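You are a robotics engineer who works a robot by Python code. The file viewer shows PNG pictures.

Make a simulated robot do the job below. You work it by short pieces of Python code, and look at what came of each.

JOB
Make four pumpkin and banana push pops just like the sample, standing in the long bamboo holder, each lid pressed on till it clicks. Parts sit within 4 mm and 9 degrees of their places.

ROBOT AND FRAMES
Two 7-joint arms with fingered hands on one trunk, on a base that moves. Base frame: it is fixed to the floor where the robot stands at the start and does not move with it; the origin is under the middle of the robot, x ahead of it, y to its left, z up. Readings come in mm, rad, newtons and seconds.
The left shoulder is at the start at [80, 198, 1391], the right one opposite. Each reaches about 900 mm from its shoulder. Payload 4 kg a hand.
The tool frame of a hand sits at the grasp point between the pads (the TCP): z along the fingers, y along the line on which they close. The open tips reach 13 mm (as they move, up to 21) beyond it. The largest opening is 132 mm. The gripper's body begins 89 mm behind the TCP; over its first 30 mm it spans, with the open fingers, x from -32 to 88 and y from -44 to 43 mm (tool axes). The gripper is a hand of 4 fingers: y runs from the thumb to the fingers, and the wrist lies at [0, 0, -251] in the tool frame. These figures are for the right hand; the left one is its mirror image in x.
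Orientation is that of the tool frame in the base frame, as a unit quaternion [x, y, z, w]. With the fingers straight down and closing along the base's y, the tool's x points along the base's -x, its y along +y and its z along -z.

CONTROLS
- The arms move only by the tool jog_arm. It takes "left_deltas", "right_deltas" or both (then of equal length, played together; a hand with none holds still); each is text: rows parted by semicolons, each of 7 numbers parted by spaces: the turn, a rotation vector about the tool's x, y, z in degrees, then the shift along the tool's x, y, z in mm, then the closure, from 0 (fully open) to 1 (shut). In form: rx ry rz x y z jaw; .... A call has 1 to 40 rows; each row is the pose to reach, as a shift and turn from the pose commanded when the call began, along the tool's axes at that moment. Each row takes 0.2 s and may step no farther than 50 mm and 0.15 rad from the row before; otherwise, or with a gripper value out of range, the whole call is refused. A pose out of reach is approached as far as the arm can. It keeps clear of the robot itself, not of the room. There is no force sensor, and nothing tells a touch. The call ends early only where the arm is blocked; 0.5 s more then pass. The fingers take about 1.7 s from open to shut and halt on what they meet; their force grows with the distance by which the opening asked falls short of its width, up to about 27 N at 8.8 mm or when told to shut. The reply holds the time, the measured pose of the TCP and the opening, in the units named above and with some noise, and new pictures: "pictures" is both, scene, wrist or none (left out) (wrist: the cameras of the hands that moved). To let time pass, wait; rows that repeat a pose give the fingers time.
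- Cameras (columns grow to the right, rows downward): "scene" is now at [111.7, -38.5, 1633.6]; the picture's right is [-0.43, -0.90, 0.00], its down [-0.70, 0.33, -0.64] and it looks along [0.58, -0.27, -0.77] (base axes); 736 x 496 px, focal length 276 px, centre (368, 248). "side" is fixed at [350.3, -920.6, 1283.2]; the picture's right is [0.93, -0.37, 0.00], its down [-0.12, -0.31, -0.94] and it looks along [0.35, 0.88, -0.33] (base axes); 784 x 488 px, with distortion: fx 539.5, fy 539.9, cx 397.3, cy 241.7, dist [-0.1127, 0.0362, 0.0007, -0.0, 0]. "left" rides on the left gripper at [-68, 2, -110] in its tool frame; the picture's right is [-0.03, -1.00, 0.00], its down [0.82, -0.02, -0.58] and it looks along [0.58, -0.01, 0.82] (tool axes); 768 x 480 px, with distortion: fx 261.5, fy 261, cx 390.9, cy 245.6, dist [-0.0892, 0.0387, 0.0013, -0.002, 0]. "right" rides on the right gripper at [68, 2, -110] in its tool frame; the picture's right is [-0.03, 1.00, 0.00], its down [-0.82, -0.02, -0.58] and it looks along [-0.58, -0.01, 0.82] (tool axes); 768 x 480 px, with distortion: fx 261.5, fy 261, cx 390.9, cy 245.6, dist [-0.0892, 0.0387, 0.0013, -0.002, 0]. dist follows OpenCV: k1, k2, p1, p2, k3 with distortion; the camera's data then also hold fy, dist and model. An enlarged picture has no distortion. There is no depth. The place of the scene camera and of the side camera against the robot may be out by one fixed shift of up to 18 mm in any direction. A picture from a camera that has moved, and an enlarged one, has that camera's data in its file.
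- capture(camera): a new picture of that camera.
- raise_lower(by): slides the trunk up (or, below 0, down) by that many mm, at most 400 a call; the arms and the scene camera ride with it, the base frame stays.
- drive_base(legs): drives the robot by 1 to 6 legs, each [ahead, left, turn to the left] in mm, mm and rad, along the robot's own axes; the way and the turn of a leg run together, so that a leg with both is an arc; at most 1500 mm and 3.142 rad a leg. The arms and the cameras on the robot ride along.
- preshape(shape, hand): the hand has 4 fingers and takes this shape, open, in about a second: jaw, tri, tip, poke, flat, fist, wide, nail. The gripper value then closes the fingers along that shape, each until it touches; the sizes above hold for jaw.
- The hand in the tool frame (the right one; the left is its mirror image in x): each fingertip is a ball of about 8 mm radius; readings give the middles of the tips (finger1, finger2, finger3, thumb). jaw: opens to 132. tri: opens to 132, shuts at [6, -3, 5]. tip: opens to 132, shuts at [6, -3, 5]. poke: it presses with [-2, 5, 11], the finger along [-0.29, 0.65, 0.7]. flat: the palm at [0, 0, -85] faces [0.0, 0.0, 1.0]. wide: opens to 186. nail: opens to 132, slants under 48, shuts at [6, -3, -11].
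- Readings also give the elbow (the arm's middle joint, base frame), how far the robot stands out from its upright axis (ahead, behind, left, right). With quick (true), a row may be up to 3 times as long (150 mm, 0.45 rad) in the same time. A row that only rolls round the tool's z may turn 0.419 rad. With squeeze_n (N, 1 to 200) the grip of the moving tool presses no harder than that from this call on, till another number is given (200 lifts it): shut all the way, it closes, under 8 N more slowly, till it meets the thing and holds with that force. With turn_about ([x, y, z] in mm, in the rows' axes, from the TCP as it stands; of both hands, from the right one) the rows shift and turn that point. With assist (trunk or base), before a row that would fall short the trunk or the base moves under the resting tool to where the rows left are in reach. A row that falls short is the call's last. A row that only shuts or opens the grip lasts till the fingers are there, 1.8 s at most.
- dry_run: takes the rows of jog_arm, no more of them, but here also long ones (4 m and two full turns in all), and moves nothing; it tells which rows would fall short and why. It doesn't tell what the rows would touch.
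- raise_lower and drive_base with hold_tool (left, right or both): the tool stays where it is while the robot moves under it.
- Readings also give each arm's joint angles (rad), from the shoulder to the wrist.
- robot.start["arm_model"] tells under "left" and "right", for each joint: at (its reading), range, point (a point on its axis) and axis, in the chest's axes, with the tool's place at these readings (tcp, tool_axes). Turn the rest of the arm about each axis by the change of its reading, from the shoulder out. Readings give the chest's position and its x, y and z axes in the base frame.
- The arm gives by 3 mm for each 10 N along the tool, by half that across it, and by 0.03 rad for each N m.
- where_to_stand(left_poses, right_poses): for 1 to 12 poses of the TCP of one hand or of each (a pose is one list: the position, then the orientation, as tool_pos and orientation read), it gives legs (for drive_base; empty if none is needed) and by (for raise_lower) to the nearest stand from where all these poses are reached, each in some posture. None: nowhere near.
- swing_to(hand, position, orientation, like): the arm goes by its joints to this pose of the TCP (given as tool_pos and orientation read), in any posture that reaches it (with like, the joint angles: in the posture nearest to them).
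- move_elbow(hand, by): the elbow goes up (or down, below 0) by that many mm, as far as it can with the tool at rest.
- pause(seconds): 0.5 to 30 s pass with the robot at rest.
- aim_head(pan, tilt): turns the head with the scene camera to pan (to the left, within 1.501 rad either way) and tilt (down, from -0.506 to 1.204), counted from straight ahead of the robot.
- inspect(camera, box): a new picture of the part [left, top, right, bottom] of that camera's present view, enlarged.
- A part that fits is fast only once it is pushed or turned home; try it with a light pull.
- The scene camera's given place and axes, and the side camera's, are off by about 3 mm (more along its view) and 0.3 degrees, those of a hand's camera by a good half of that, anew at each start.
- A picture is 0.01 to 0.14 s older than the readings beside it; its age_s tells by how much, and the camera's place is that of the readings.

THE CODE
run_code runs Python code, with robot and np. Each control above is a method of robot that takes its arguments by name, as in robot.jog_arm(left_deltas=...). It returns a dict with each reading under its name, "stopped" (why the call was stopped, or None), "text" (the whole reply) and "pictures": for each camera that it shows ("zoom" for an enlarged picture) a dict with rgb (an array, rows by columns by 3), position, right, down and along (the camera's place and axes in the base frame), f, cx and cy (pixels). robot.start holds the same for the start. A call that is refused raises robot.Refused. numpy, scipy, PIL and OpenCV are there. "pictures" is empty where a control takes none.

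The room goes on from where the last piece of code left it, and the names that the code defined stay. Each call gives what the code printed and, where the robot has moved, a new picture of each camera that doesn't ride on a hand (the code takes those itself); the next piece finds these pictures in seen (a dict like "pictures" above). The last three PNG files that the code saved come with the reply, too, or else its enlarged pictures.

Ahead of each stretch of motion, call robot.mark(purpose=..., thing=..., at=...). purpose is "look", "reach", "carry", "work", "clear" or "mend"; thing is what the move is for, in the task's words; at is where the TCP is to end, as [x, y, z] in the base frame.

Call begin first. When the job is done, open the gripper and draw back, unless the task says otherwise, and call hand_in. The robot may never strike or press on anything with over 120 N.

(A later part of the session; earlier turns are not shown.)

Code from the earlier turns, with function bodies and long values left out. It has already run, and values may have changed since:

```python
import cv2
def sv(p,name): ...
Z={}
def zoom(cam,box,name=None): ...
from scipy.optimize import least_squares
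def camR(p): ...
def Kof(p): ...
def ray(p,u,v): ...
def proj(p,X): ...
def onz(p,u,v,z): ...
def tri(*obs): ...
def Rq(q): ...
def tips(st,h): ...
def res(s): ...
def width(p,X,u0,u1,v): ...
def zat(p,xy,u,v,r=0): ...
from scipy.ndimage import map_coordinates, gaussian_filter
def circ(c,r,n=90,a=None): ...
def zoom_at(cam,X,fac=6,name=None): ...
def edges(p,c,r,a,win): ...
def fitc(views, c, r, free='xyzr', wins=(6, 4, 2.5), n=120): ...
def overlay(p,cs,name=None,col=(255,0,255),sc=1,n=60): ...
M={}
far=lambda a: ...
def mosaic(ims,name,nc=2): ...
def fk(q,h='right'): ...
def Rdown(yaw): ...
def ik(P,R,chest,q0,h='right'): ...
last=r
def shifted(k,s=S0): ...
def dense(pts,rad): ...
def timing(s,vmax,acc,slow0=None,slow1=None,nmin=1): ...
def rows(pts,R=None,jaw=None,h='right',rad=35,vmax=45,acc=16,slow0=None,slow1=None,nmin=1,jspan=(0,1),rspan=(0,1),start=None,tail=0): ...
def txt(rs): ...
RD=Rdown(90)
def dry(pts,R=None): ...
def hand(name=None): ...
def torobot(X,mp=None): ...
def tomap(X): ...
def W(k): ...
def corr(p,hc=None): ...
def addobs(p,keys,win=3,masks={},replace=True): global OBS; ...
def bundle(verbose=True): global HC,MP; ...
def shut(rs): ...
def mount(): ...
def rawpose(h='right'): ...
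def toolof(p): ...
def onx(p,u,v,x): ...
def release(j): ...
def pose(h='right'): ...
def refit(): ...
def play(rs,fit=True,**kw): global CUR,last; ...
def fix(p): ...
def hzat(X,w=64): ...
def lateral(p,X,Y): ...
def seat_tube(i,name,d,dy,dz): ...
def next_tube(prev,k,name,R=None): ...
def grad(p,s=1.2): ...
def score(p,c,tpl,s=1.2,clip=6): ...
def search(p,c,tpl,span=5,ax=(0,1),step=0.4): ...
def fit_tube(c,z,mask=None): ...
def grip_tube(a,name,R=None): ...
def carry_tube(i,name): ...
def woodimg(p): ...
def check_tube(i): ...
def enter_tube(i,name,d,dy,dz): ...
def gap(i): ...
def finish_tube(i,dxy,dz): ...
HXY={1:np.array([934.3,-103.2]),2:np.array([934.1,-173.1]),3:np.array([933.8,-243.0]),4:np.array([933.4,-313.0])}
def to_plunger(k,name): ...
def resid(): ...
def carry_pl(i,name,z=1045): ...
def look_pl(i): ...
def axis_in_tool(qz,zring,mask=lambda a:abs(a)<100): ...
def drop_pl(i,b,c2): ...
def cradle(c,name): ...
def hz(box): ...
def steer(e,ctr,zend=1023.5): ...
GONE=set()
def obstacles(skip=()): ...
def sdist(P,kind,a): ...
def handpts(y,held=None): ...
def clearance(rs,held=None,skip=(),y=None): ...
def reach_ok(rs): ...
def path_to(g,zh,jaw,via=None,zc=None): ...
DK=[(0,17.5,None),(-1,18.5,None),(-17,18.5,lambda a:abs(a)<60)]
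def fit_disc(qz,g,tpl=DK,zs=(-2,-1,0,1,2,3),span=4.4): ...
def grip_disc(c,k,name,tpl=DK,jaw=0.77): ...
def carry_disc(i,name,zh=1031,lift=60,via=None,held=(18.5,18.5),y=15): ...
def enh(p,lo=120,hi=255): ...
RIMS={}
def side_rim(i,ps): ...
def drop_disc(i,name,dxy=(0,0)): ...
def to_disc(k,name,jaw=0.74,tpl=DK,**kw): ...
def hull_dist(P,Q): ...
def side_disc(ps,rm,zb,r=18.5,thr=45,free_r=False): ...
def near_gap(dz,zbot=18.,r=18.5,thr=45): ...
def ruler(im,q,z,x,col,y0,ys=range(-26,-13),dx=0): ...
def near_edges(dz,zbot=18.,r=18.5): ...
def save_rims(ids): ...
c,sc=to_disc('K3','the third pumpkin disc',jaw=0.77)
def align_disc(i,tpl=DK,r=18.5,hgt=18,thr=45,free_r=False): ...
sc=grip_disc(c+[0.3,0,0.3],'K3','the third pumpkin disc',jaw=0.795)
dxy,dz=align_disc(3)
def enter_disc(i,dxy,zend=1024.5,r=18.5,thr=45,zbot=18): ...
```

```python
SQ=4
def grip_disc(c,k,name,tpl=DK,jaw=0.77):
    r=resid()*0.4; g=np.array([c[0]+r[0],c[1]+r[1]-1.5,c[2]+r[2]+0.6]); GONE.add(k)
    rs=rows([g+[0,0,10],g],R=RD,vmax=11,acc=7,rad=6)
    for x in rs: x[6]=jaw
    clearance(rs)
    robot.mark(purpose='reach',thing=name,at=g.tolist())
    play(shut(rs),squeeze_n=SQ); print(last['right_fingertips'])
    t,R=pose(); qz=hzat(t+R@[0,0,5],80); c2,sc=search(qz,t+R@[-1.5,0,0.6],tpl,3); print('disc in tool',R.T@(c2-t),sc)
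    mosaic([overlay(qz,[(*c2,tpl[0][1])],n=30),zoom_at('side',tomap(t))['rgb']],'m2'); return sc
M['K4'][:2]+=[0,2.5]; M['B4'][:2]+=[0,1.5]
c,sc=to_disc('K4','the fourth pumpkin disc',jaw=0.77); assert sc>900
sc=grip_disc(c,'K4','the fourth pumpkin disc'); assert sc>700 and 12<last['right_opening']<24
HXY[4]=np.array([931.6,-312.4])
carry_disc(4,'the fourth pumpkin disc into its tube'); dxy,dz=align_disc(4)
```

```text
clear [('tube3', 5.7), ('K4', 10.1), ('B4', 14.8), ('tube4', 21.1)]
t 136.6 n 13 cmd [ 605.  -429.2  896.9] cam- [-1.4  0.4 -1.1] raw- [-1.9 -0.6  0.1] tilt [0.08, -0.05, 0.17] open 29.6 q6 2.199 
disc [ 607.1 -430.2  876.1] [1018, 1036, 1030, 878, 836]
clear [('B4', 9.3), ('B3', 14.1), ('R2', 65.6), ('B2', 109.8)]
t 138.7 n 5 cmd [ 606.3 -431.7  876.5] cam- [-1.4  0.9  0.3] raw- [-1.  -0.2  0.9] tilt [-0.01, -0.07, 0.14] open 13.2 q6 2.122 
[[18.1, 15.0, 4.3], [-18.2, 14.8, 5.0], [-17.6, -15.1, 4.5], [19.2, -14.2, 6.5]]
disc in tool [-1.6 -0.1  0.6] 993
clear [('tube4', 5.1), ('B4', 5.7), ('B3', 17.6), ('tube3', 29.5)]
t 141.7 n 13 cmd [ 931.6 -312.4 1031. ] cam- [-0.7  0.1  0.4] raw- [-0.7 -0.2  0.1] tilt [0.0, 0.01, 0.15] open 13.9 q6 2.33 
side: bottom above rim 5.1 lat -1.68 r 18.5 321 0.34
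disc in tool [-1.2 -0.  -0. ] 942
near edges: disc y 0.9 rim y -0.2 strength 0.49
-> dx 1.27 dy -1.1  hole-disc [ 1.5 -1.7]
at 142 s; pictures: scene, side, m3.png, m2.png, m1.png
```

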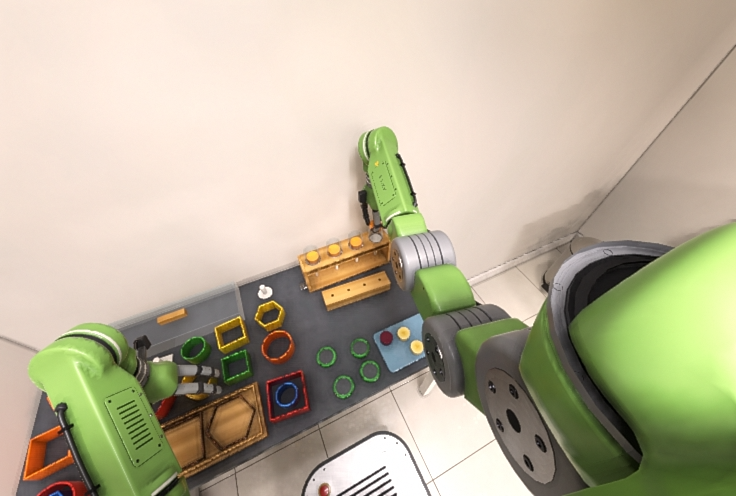

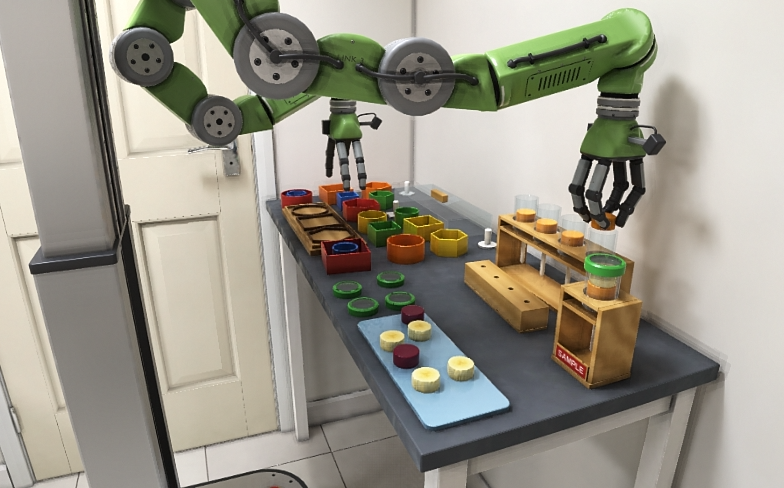

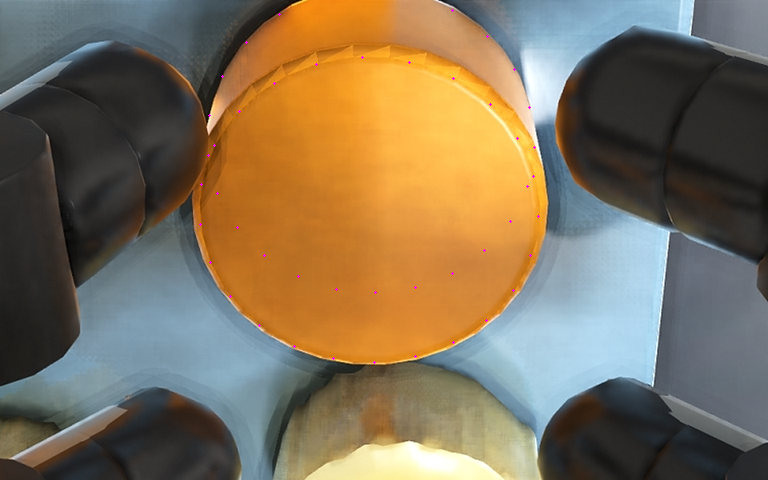

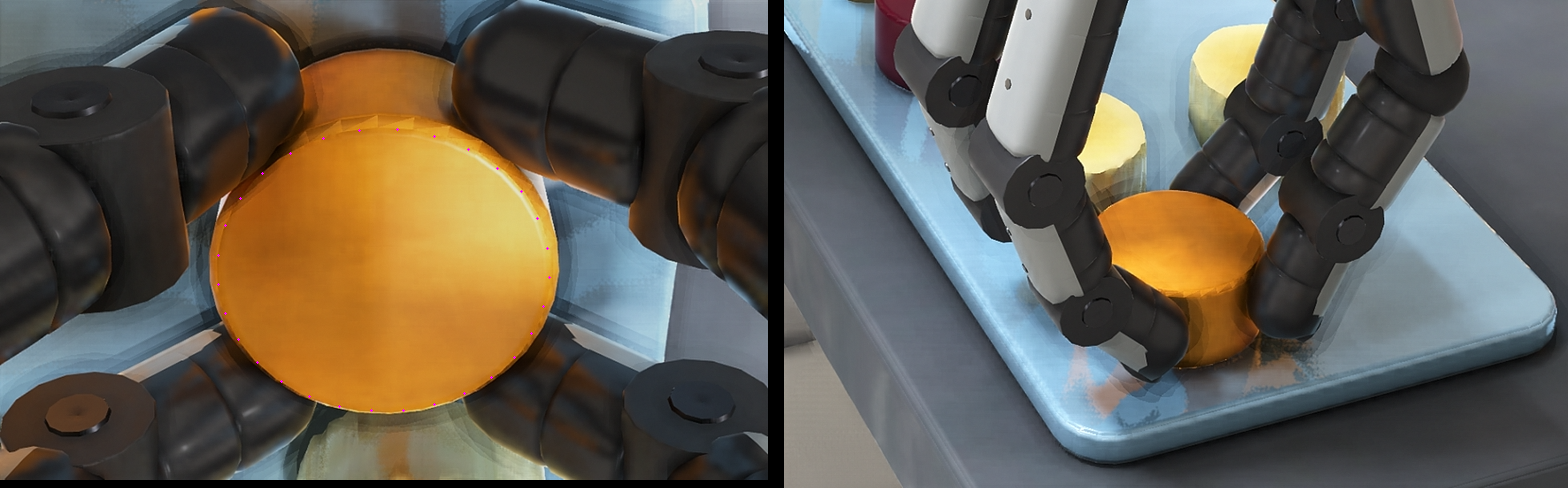

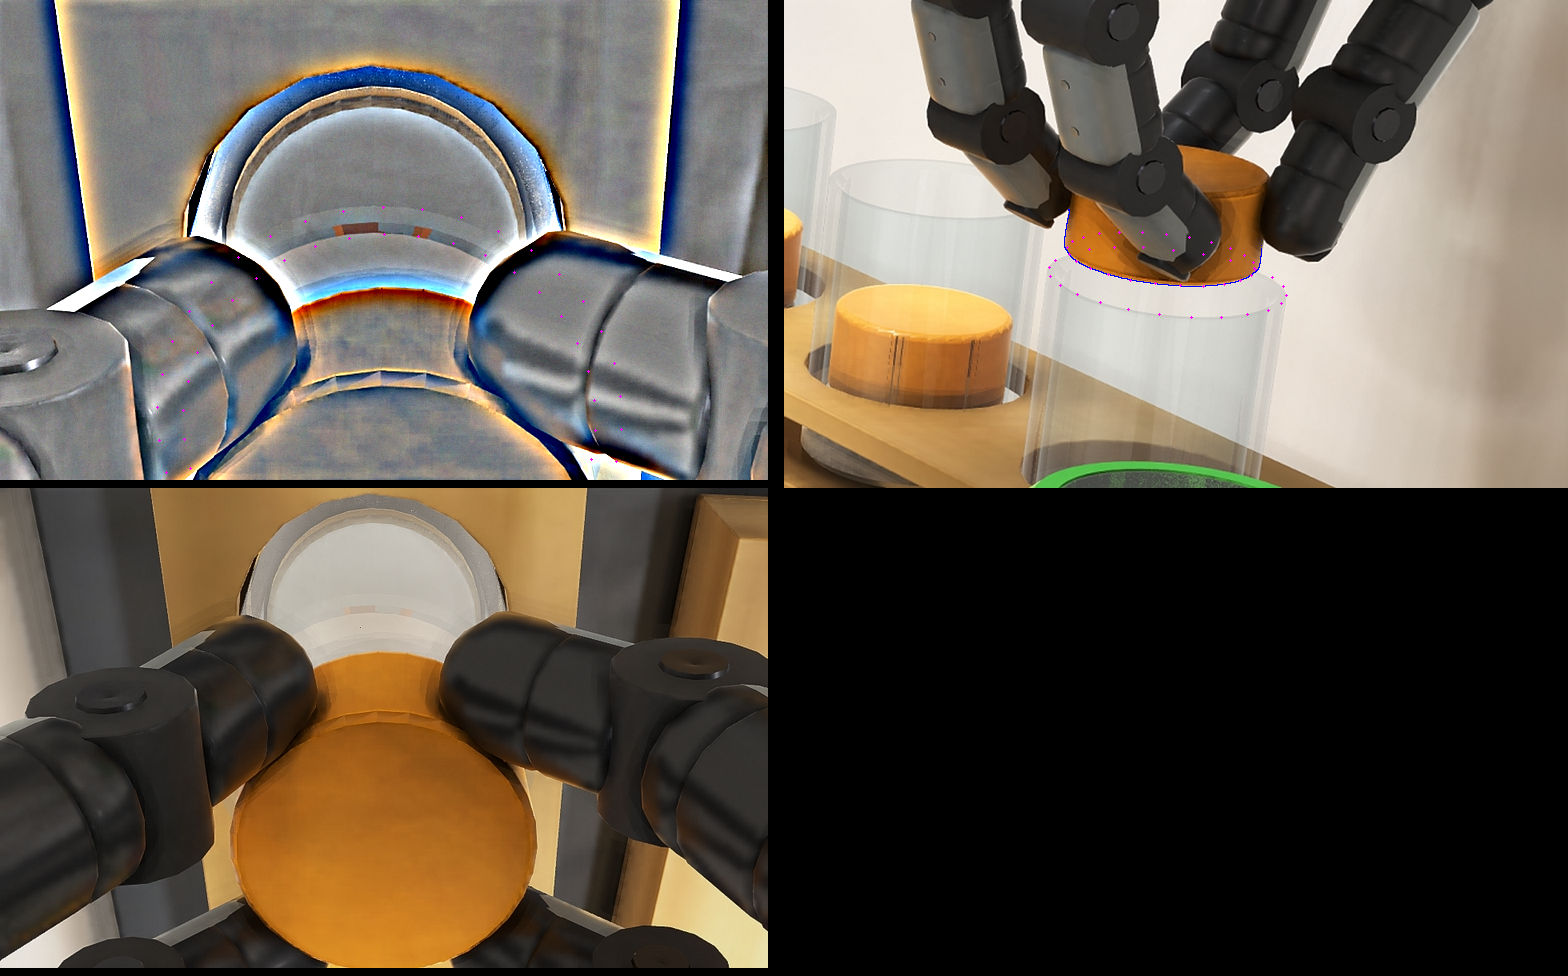

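```python
def enter_disc(i,dxy,zend=1024.3,r=18.5,thr=45,zbot=18):
    t,R=pose(); c=t+[dxy[0]-0.2,dxy[1]+0.2,0]
    play(rows([c+[0,0,-0.8],[c[0],c[1],zend]],rad=0.8,vmax=3,acc=2)); HXY[i]=pose()[0][:2]
    t,R=pose(); H=M['H%d'%i]; ps=zoom_at('side',H[:3]+[0,0,45],fac=8); rm=RIMS[i]
    db,rr,n,e,im=side_disc(ps,rm,rm[2]+zend-1008.5-zbot,r,thr); nn,lat=lateral(ps,db,rm); print('in by',round(rm[2]-db[2],1),'lat',round(lat,2),n,round(e,2))
    qz=hzat(t+R@[10,0,15],64); mosaic([qz['rgb'],overlay(dict(ps,rgb=im),[(*rm,22.5)],n=16)],'m2'); return rm[2]-db[2],lat
dep,lat=enter_disc(4,dxy,zbot=17)
if dep>0.8 and abs(lat)<0.9: drop_disc(4,'the fourth pumpkin disc')
```

```text
t 142.6 n 3 cmd [ 932.6 -313.3 1024.3] cam- [-1.5  0.5  0.6] raw- [-0.3 -0.   0.5] tilt [0.09, -0.05, 0.17] open 13.9 q6 2.306 
in by 2.3 lat -0.48 318 0.31
t 144.0 n 1 cmd [ 932.5 -313.2 1024.4] cam- [-1.5  0.5  0.6] raw- [-0.2 -0.2  0.6] tilt [0.08, -0.05, 0.17] open 31.7 q6 2.306
at 144 s; pictures: scene, side, m2.png, m1.png
```

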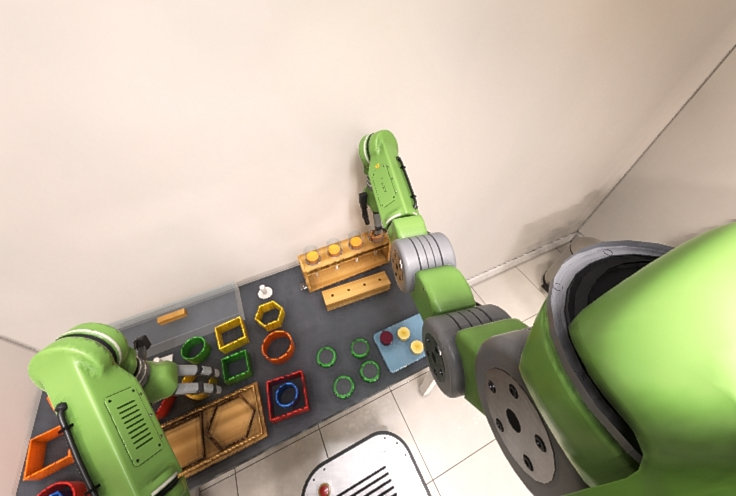

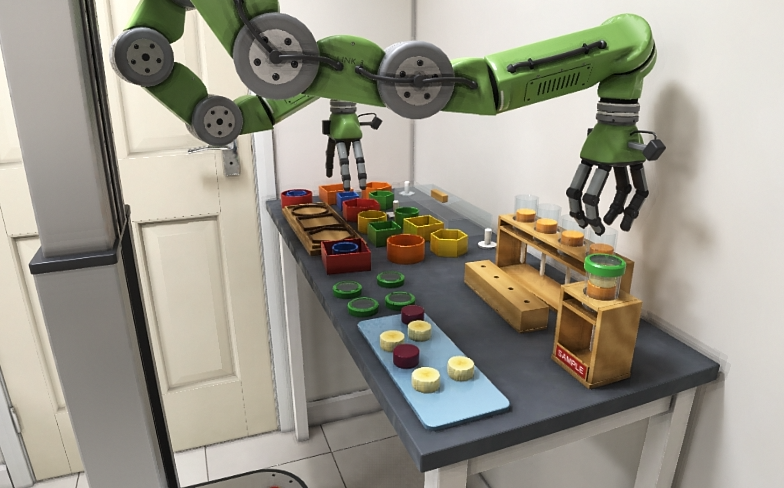

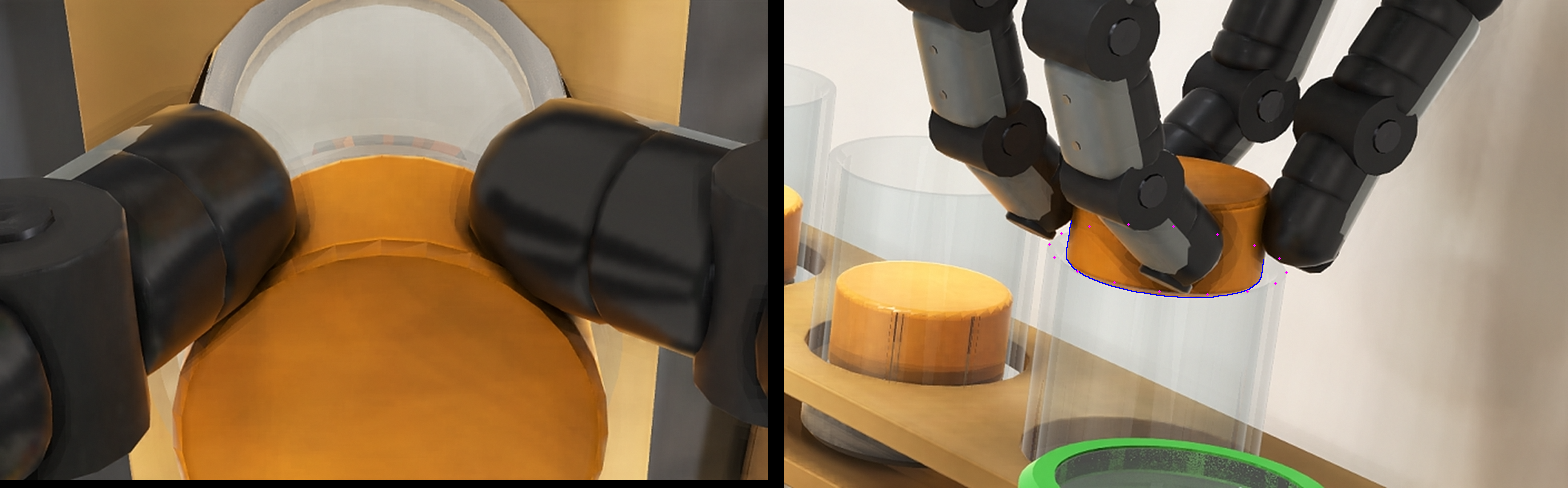

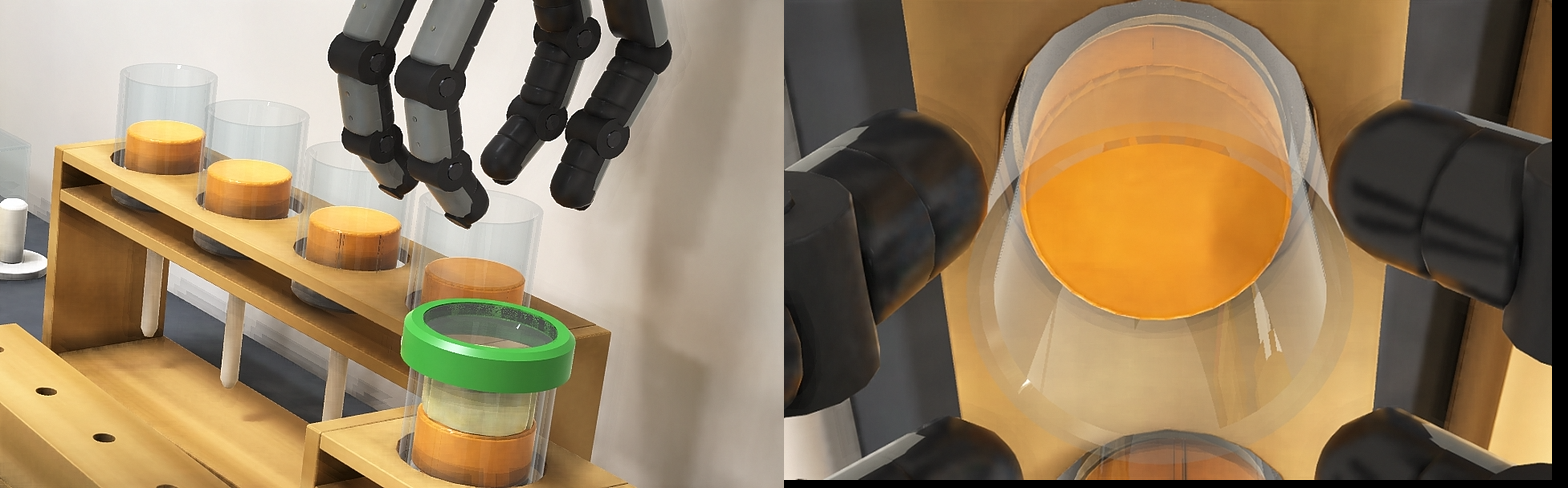

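```python
save_rims([1,2])
def hover(k,name,jaw=0.77,zh=897,zt=877,dxy=(-0.5,0),**kw):
    g=W(k)[:3]+[dxy[0],dxy[1],1]; rs=path_to(g,zh,jaw,**kw); cl=clearance(rs); assert reach_ok(rs) and cl>0.5
    robot.mark(purpose='reach',thing=name,at=[float(g[0]),float(g[1]),zt]); play(rs); return g
M['B4'][:2]-=[0,1.5]
g=hover('B4','the first banana slice'); save_rims([3,4])
qz=hzat(g+[0,0,-4],75); overlay(qz,[(*(g+[0,1.5,0]),17.5)],'m1',n=24)
```

```text
1 [ 1.5  0.  42.3]
2 [-0.7  0.  42.3]
clear [('tube4', 5.5), ('B4', 11.1), ('B3', 13.7), ('R2', 26.2)]
t 146.9 n 12 cmd [ 602.2 -384.7  897.1] cam- [-1.   1.8  1.4] raw- [-0.7  0.3  0. ] tilt [0.08, -0.07, -0.0] open 30.3 q6 2.22 
3 [ 0.4  0.  42.2]
4 [-1.1  0.  42.6]
at 147 s; pictures: scene, side, m1.png
```

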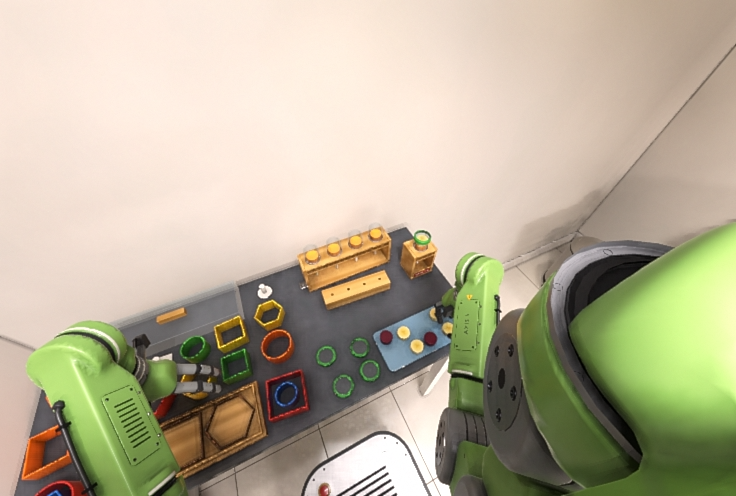

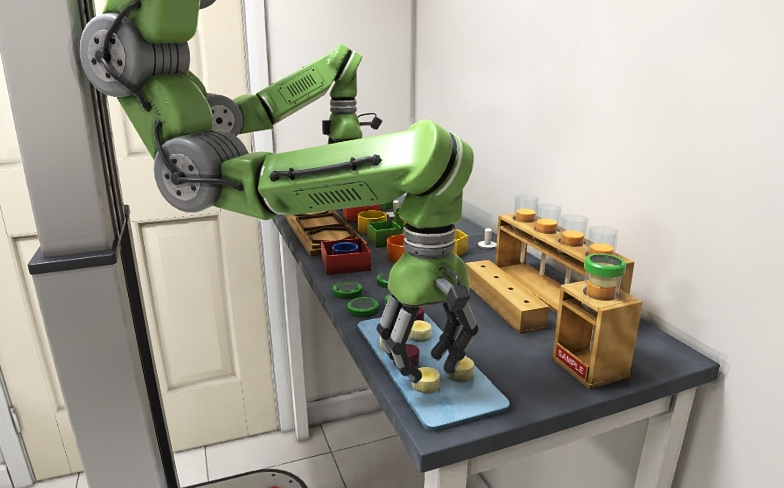

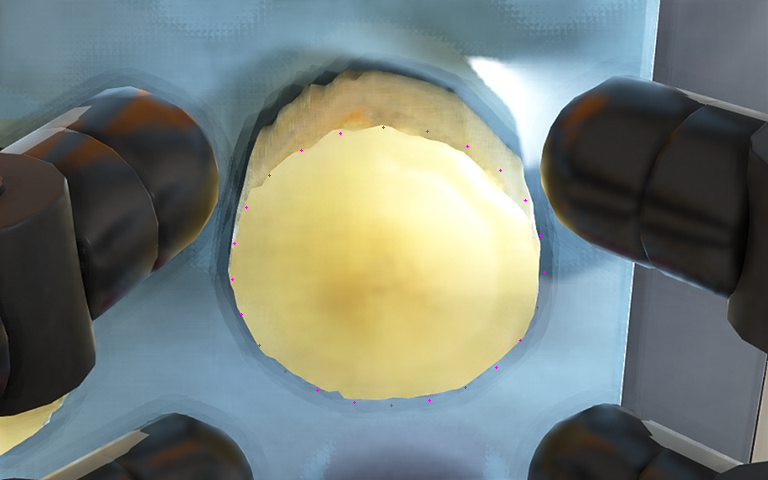

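```python
def fit_banana(qz,c,r=17.3):
    g=gaussian_filter(qz['rgb'].astype(float),(1,1,0)); s=(g[...,0]+g[...,1])/2-g[...,2]; m=((s>12)&(g[...,0]>90)).astype(np.uint8)
    u,v=proj(qz,c[:3])[0]; n,lab=cv2.connectedComponents(m); m=(lab==lab[int(v),int(u)]).astype(np.uint8)
    Q=max(cv2.findContours(m,cv2.RETR_EXTERNAL,cv2.CHAIN_APPROX_NONE)[0],key=len)[:,0].astype(float)
    def model(x): return np.vstack([proj(qz,circ(np.array([c[0]+x[0],c[1]+x[1],c[2]+dz]),x[2],72)) for dz in(0,-17.5)])
    o=least_squares(lambda x:np.r_[hull_dist(model(x),Q[::3]),(x[2]-r)*3],[0,0,r],loss='cauchy',f_scale=4); x=o.x
    out=np.array([c[0]+x[0],c[1]+x[1],c[2]]); print('banana',out,'r',round(x[2],1),'res',round(float(np.median(abs(o.fun))),1)); return out,x[2]
c,rb=fit_banana(qz,np.array([g[0],g[1]+1.5,876.3-resid()[2]*0.7]))
overlay(qz,[(*c,rb),(*(c-[0,0,17.5]),rb)],'m3',n=24)
BN=[(0,17.2,None),(-17,17.2,lambda a:abs(a)<60)]
sc=grip_disc(c,'B4','the first banana slice',tpl=BN,jaw=0.80)
```

```text
banana [ 602.7 -383.3  875.8] r 17.2 res 2.0
clear [('B3', 1.8), ('R2', 21.4), ('B2', 64.4), ('B1', 77.7)]
t 149.3 n 5 cmd [ 602.4 -384.3  876.6] cam- [ 0.2  0.8 -1.2] raw- [0.2 0.4 0.4] tilt [0.12, 0.07, -0.14] open 15.3 q6 2.149 
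[[17.8, 12.0, 4.8], [-18.0, 13.5, 3.8], [-17.6, -13.2, 4.1], [19.6, -14.8, 4.5]]
disc in tool [-0.  -1.   0.6] 416
at 149 s; pictures: scene, side, m3.png, m2.png
```

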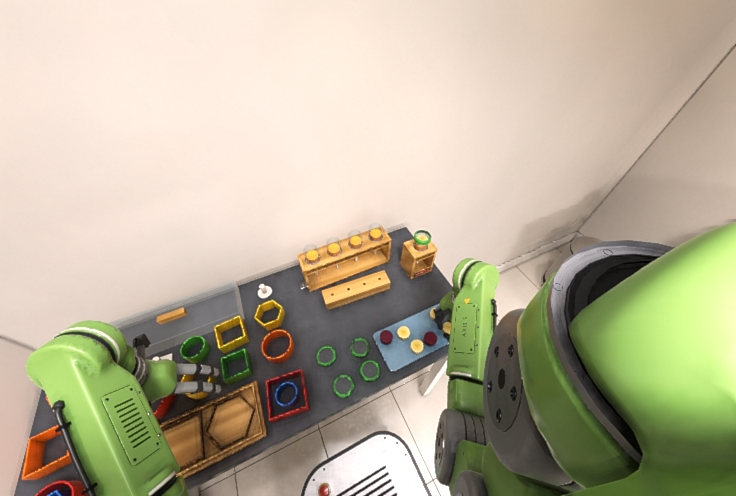

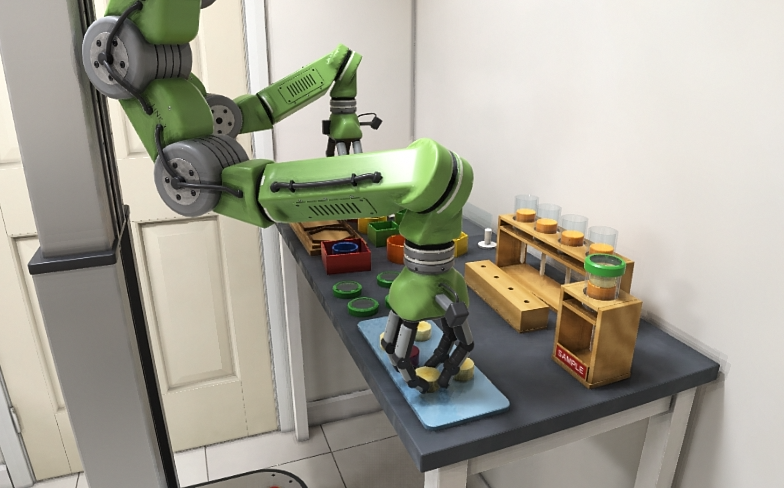

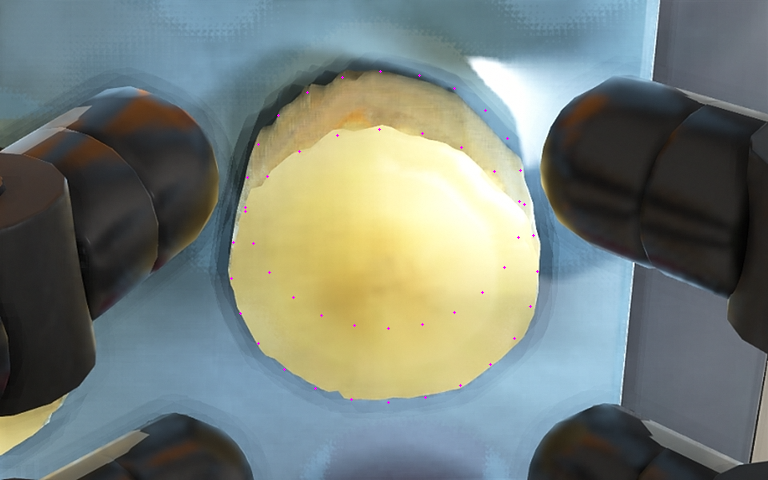

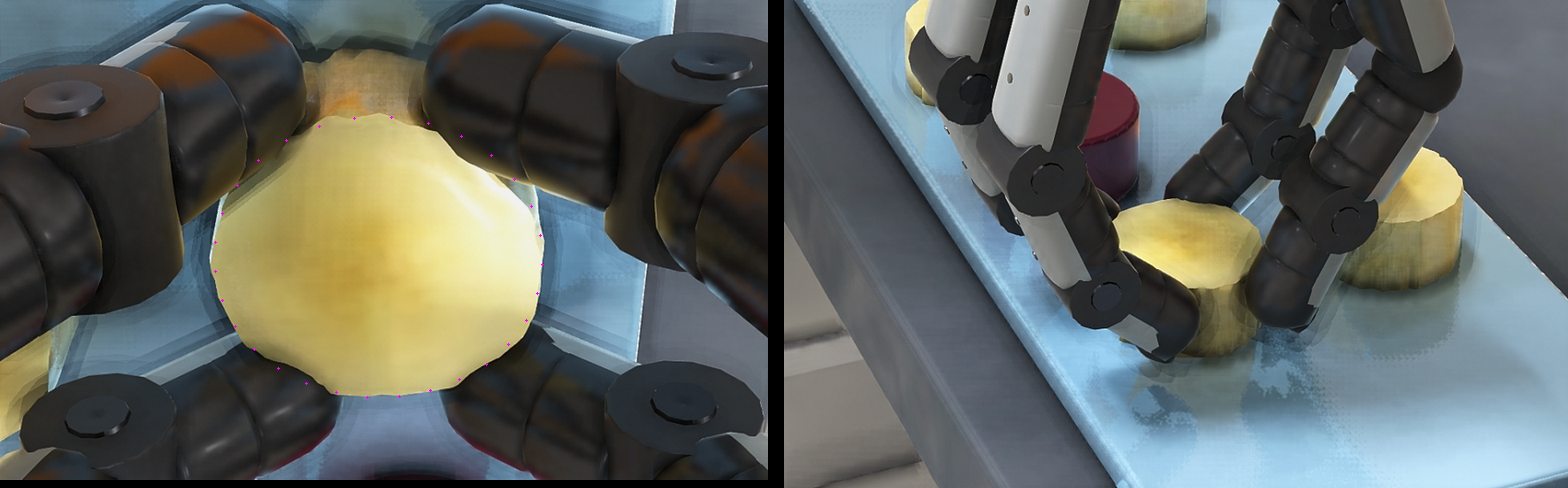

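```python
carry_disc(4,'the first banana slice into its tube',zh=1031.5)
def align_ban(i):
    t,R=pose(); H=M['H%d'%i]; ps=zoom_at('side',H[:3]+[0,0,50],fac=8); rm=RIMS[i]
    db,rr,n,e,im=side_disc(ps,rm,rm[2]+t[2]-19.5-1007.4,17.2,thr=30,free_r=True)
    nn,lat=lateral(ps,db,rm); dz=db[2]-rm[2]; print('side: bottom above rim',round(dz,1),'lat',round(lat,2),'r',round(rr,1),n,round(e,2))
    qz=hzat(t+R@[0,0,25],90); zb=t[2]-1007.6-dz; c,sc=search(qz,t+R@[-1.2,0,zb-18],BN,3); print('slice in tool',R.T@(c-t),sc)
    hh,s2=search(woodimg(qz),[c[0],c[1],c[2]-18-dz-42.5],[(0,23.3,lambda a:abs(a)<80)],3); print('hole-slice',hh[:2]-c[:2],s2)
    mosaic([overlay(qz,[(*c,17.2),(*(c-[0,0,17.5]),17.2),(*hh,23.3)],n=30),overlay(dict(ps,rgb=im),[(*db,rr-.8),(*rm,22.5)],n=24)],'m1'); return hh[:2]-c[:2],lat,nn,dz,zb
d,lat,nn,dz,zb=align_ban(4)
```

```text
clear [('tube4', 5.6), ('B3', 6.1), ('R2', 19.1), ('tube3', 30.3)]
t 152.3 n 13 cmd [ 932.5 -313.4 1031.5] cam- [ 0.2 -1.6  0. ] raw- [-0.4 -1.2 -0.4] tilt [0.17, 0.13, -0.16] open 15.2 q6 2.335 
side: bottom above rim 4.6 lat 2.01 r 18.7 295 0.49
slice in tool [-0.2 -0.9  1.2] 408
hole-slice [0.5 1.9] 228
at 152 s; pictures: scene, side, m1.png
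```

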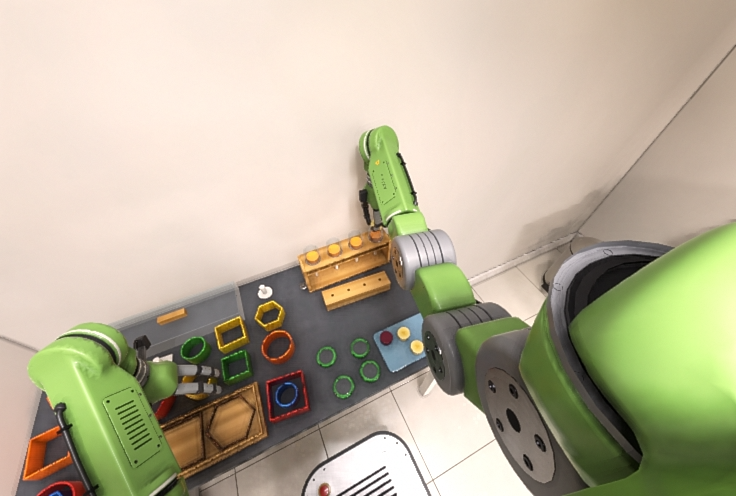

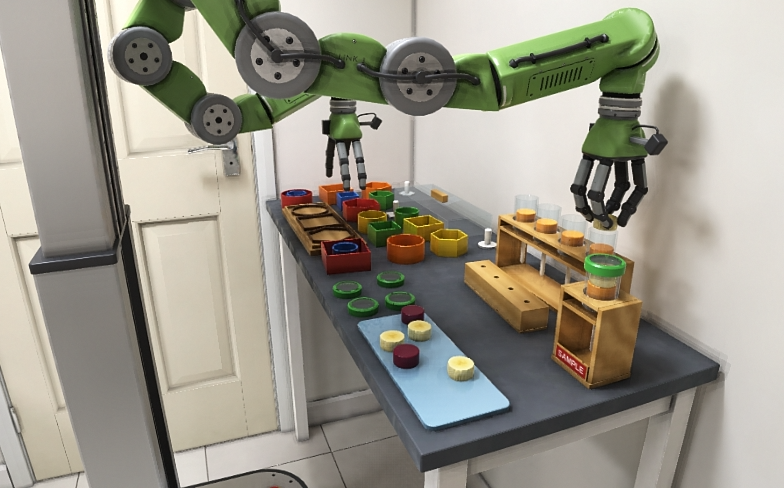

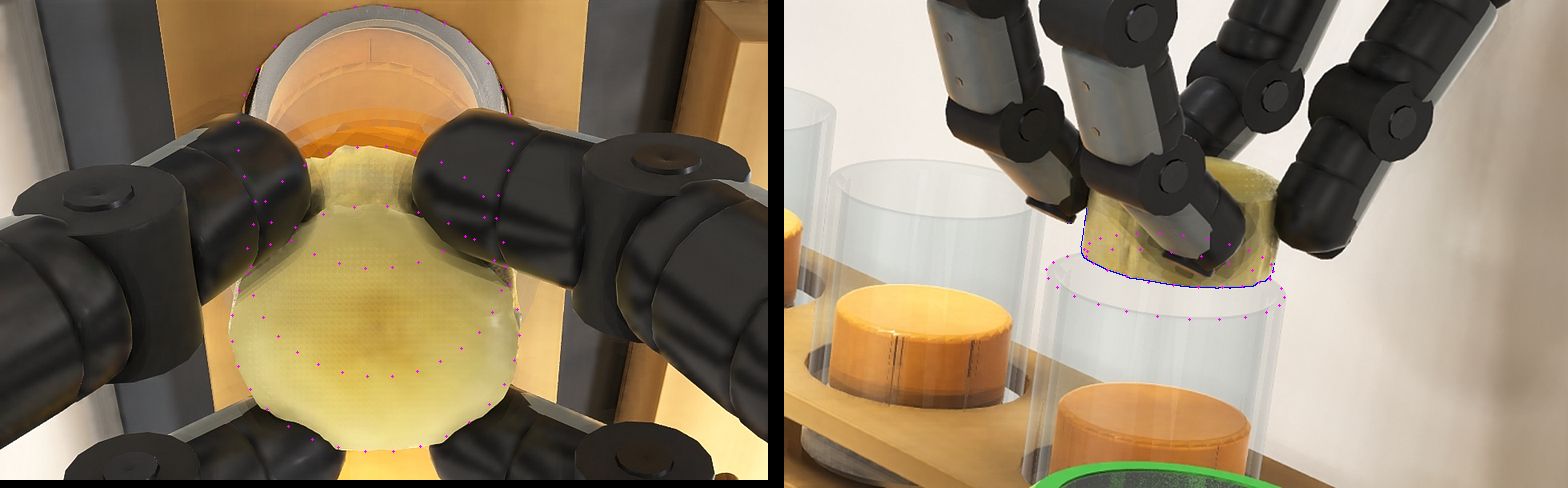

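```python
def solve(i,d,lat,nn):
    H=M['H%d'%i]; tl=lateral(Z['s3'],RIMS[i],H)[1]; e=np.array([d[0],d[1]+0.6])+nn*tl
    e=e+nn*(-lat-nn@e)*0.85; print('correction',e); return e
def enter_ban(i,dxy,zend=1024.3,zbot=19):
    t,R=pose(); c=t+[dxy[0]-0.2,dxy[1]+0.2,0]
    play(rows([c+[0,0,-0.8],[c[0],c[1],zend]],rad=0.8,vmax=3,acc=2)); HXY[i]=pose()[0][:2]
    t,R=pose(); H=M['H%d'%i]; ps=zoom_at('side',H[:3]+[0,0,45],fac=8); rm=RIMS[i]
    db,rr,n,e,im=side_disc(ps,rm,rm[2]+zend-1008-zbot,17.6,30,True); nn,lat=lateral(ps,db,rm); print('in by',round(rm[2]-db[2],1),'lat',round(lat,2),'r',round(rr,1),n,round(e,2))
    qz=hzat(t+R@[10,0,15],64); mosaic([qz['rgb'],overlay(dict(ps,rgb=im),[(*rm,22.5)],n=16)],'m2'); return rm[2]-db[2],lat
dep,lat=enter_ban(4,solve(4,d,lat,nn),zbot=zb)
if dep>0.8 and abs(lat)<0.9: drop_disc(4,'the first banana slice')
```

```text
correction [0. 3.]
t 153.6 n 4 cmd [ 932.3 -310.4 1024.3] cam- [ 0.1 -1.2 -0.4] raw- [-1.1 -1.2 -0.2] tilt [0.03, -0.02, -0.16] open 14.3 q6 2.318 
in by 2.0 lat -0.49 r 18.3 322 0.71
t 154.8 n 1 cmd [ 932.2 -310.4 1024.3] cam- [ 0.2 -0.9 -0.1] raw- [-0.9 -0.9  0. ] tilt [0.03, -0.03, -0.16] open 35.0 q6 2.318
at 155 s; pictures: scene, side, m2.png, m1.png
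```

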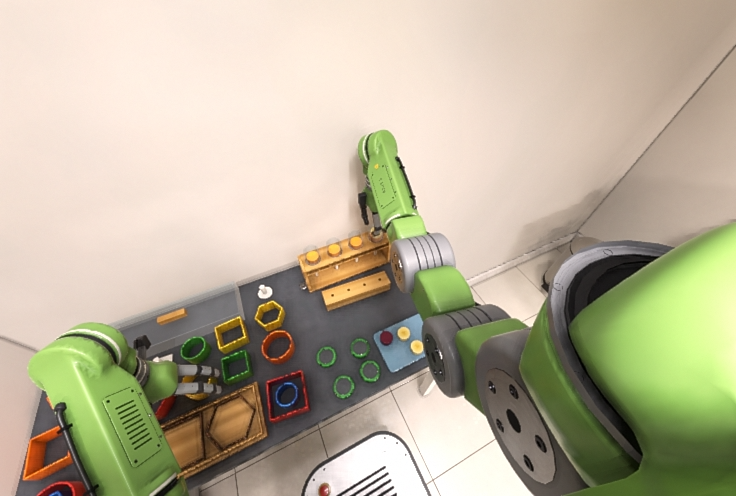

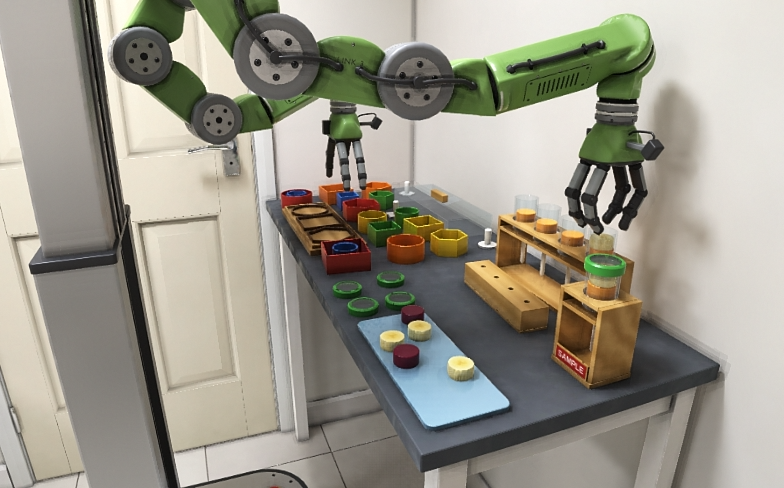

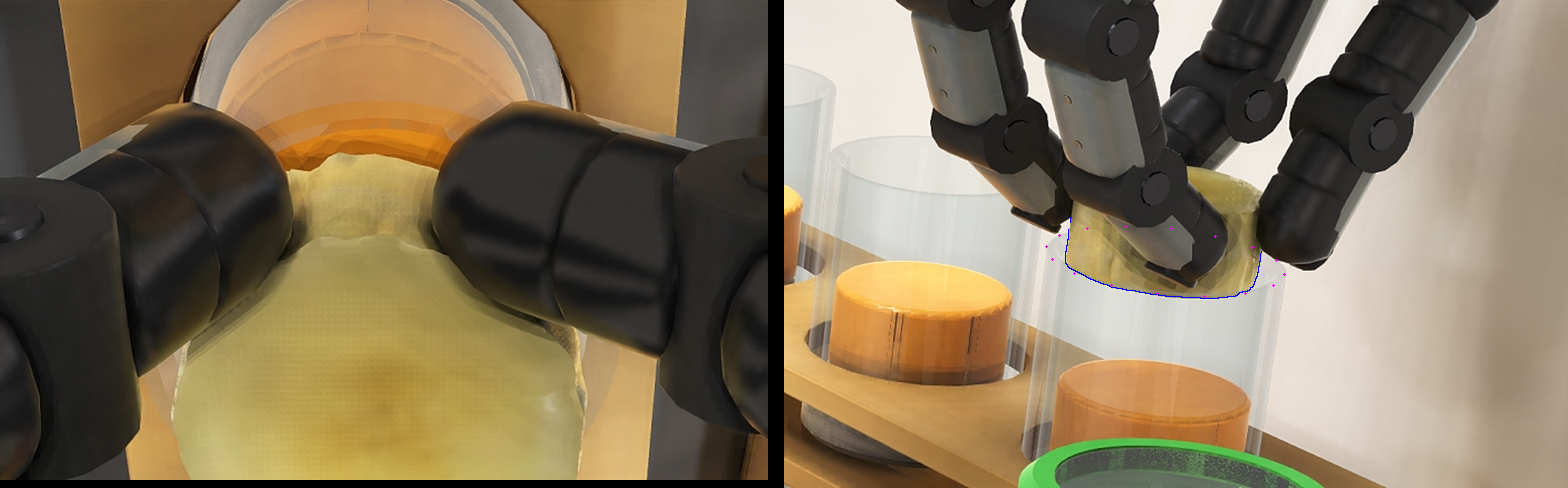

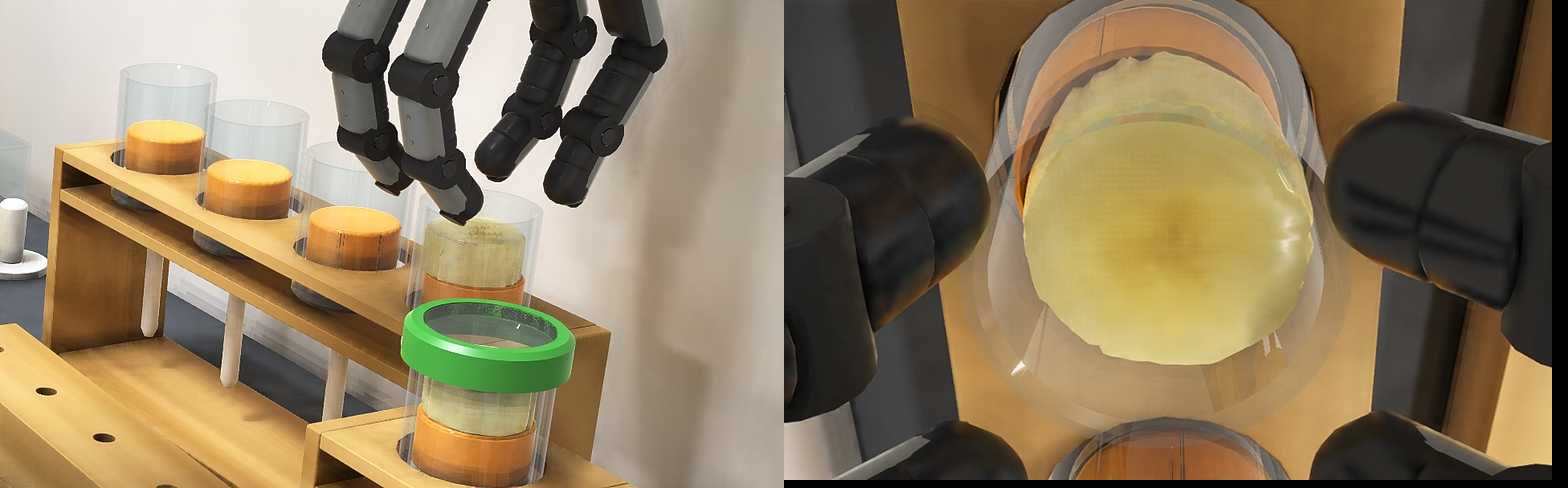

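```python
def fetch_ban(k,name,**kw):
    g=hover(k,name,**kw); qz=hzat(g+[0,0,-4],75)
    c,rb=fit_banana(qz,np.array([g[0],g[1]+1.5,875.6-resid()[2]*0.7])); overlay(qz,[(*c,rb),(*(c-[0,0,17.5]),rb)],'m3',n=24)
    assert 16<rb<18.6 and np.linalg.norm((c-g)[:2])<6
    grip_disc(c,k,name,tpl=BN,jaw=0.80); assert 7<last['right_opening']<24
fetch_ban('B3','the second banana slice')
HXY[3]=np.array([932.4,-242.0]); carry_disc(3,'the second banana slice into its tube',zh=1031.5); d,lat,nn,dz,zb=align_ban(3); e=solve(3,d,lat,nn)
```

```text
clear [('tube4', 5.4), ('B3', 11.2), ('sbox', 22.9), ('R2', 25.5)]
t 157.4 n 11 cmd [ 656.4 -377.   896.9] cam- [-0.2  0.2 -1.1] raw- [-0.1  0.6 -0.3] tilt [0.17, 0.14, -0.17] open 30.0 q6 2.222 
banana [ 656.2 -376.3  876.1] r 17.2 res 2.1
clear [('R2', 16.7), ('B2', 58.9), ('B1', 72.0), ('sbox', 86.7)]
t 159.5 n 5 cmd [ 656.1 -377.6  876.5] cam- [-1.2 -0.4  1.2] raw- [-0.1  2.   1.1] tilt [0.13, 0.02, -0.16] open 13.3 q6 2.15 
[[18.1, 15.6, 4.5], [-17.7, 14.2, 5.7], [-17.6, -13.1, 5.2], [18.9, -13.2, 4.2]]
disc in tool [-0.2  0.8  0.6] 484
clear [('tube3', 5.6), ('R2', 19.7), ('tube4', 25.9), ('tube2', 28.7)]
t 162.4 n 12 cmd [ 932.4 -241.9 1031.5] cam- [-0.1  1.1  0.1] raw- [-0.6  1.1  0.5] tilt [-0.04, 0.03, -0.18] open 13.3 q6 2.403 
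side: bottom above rim 6.1 lat -1.9 r 17.8 277 0.59
slice in tool [ 0.4  0.6 -0.2] 384
hole-slice [ 1.9 -0.3] 168
correction [ 2.4 -0.1]
at 162 s; pictures: scene, side, m3.png, m2.png, m1.png
```

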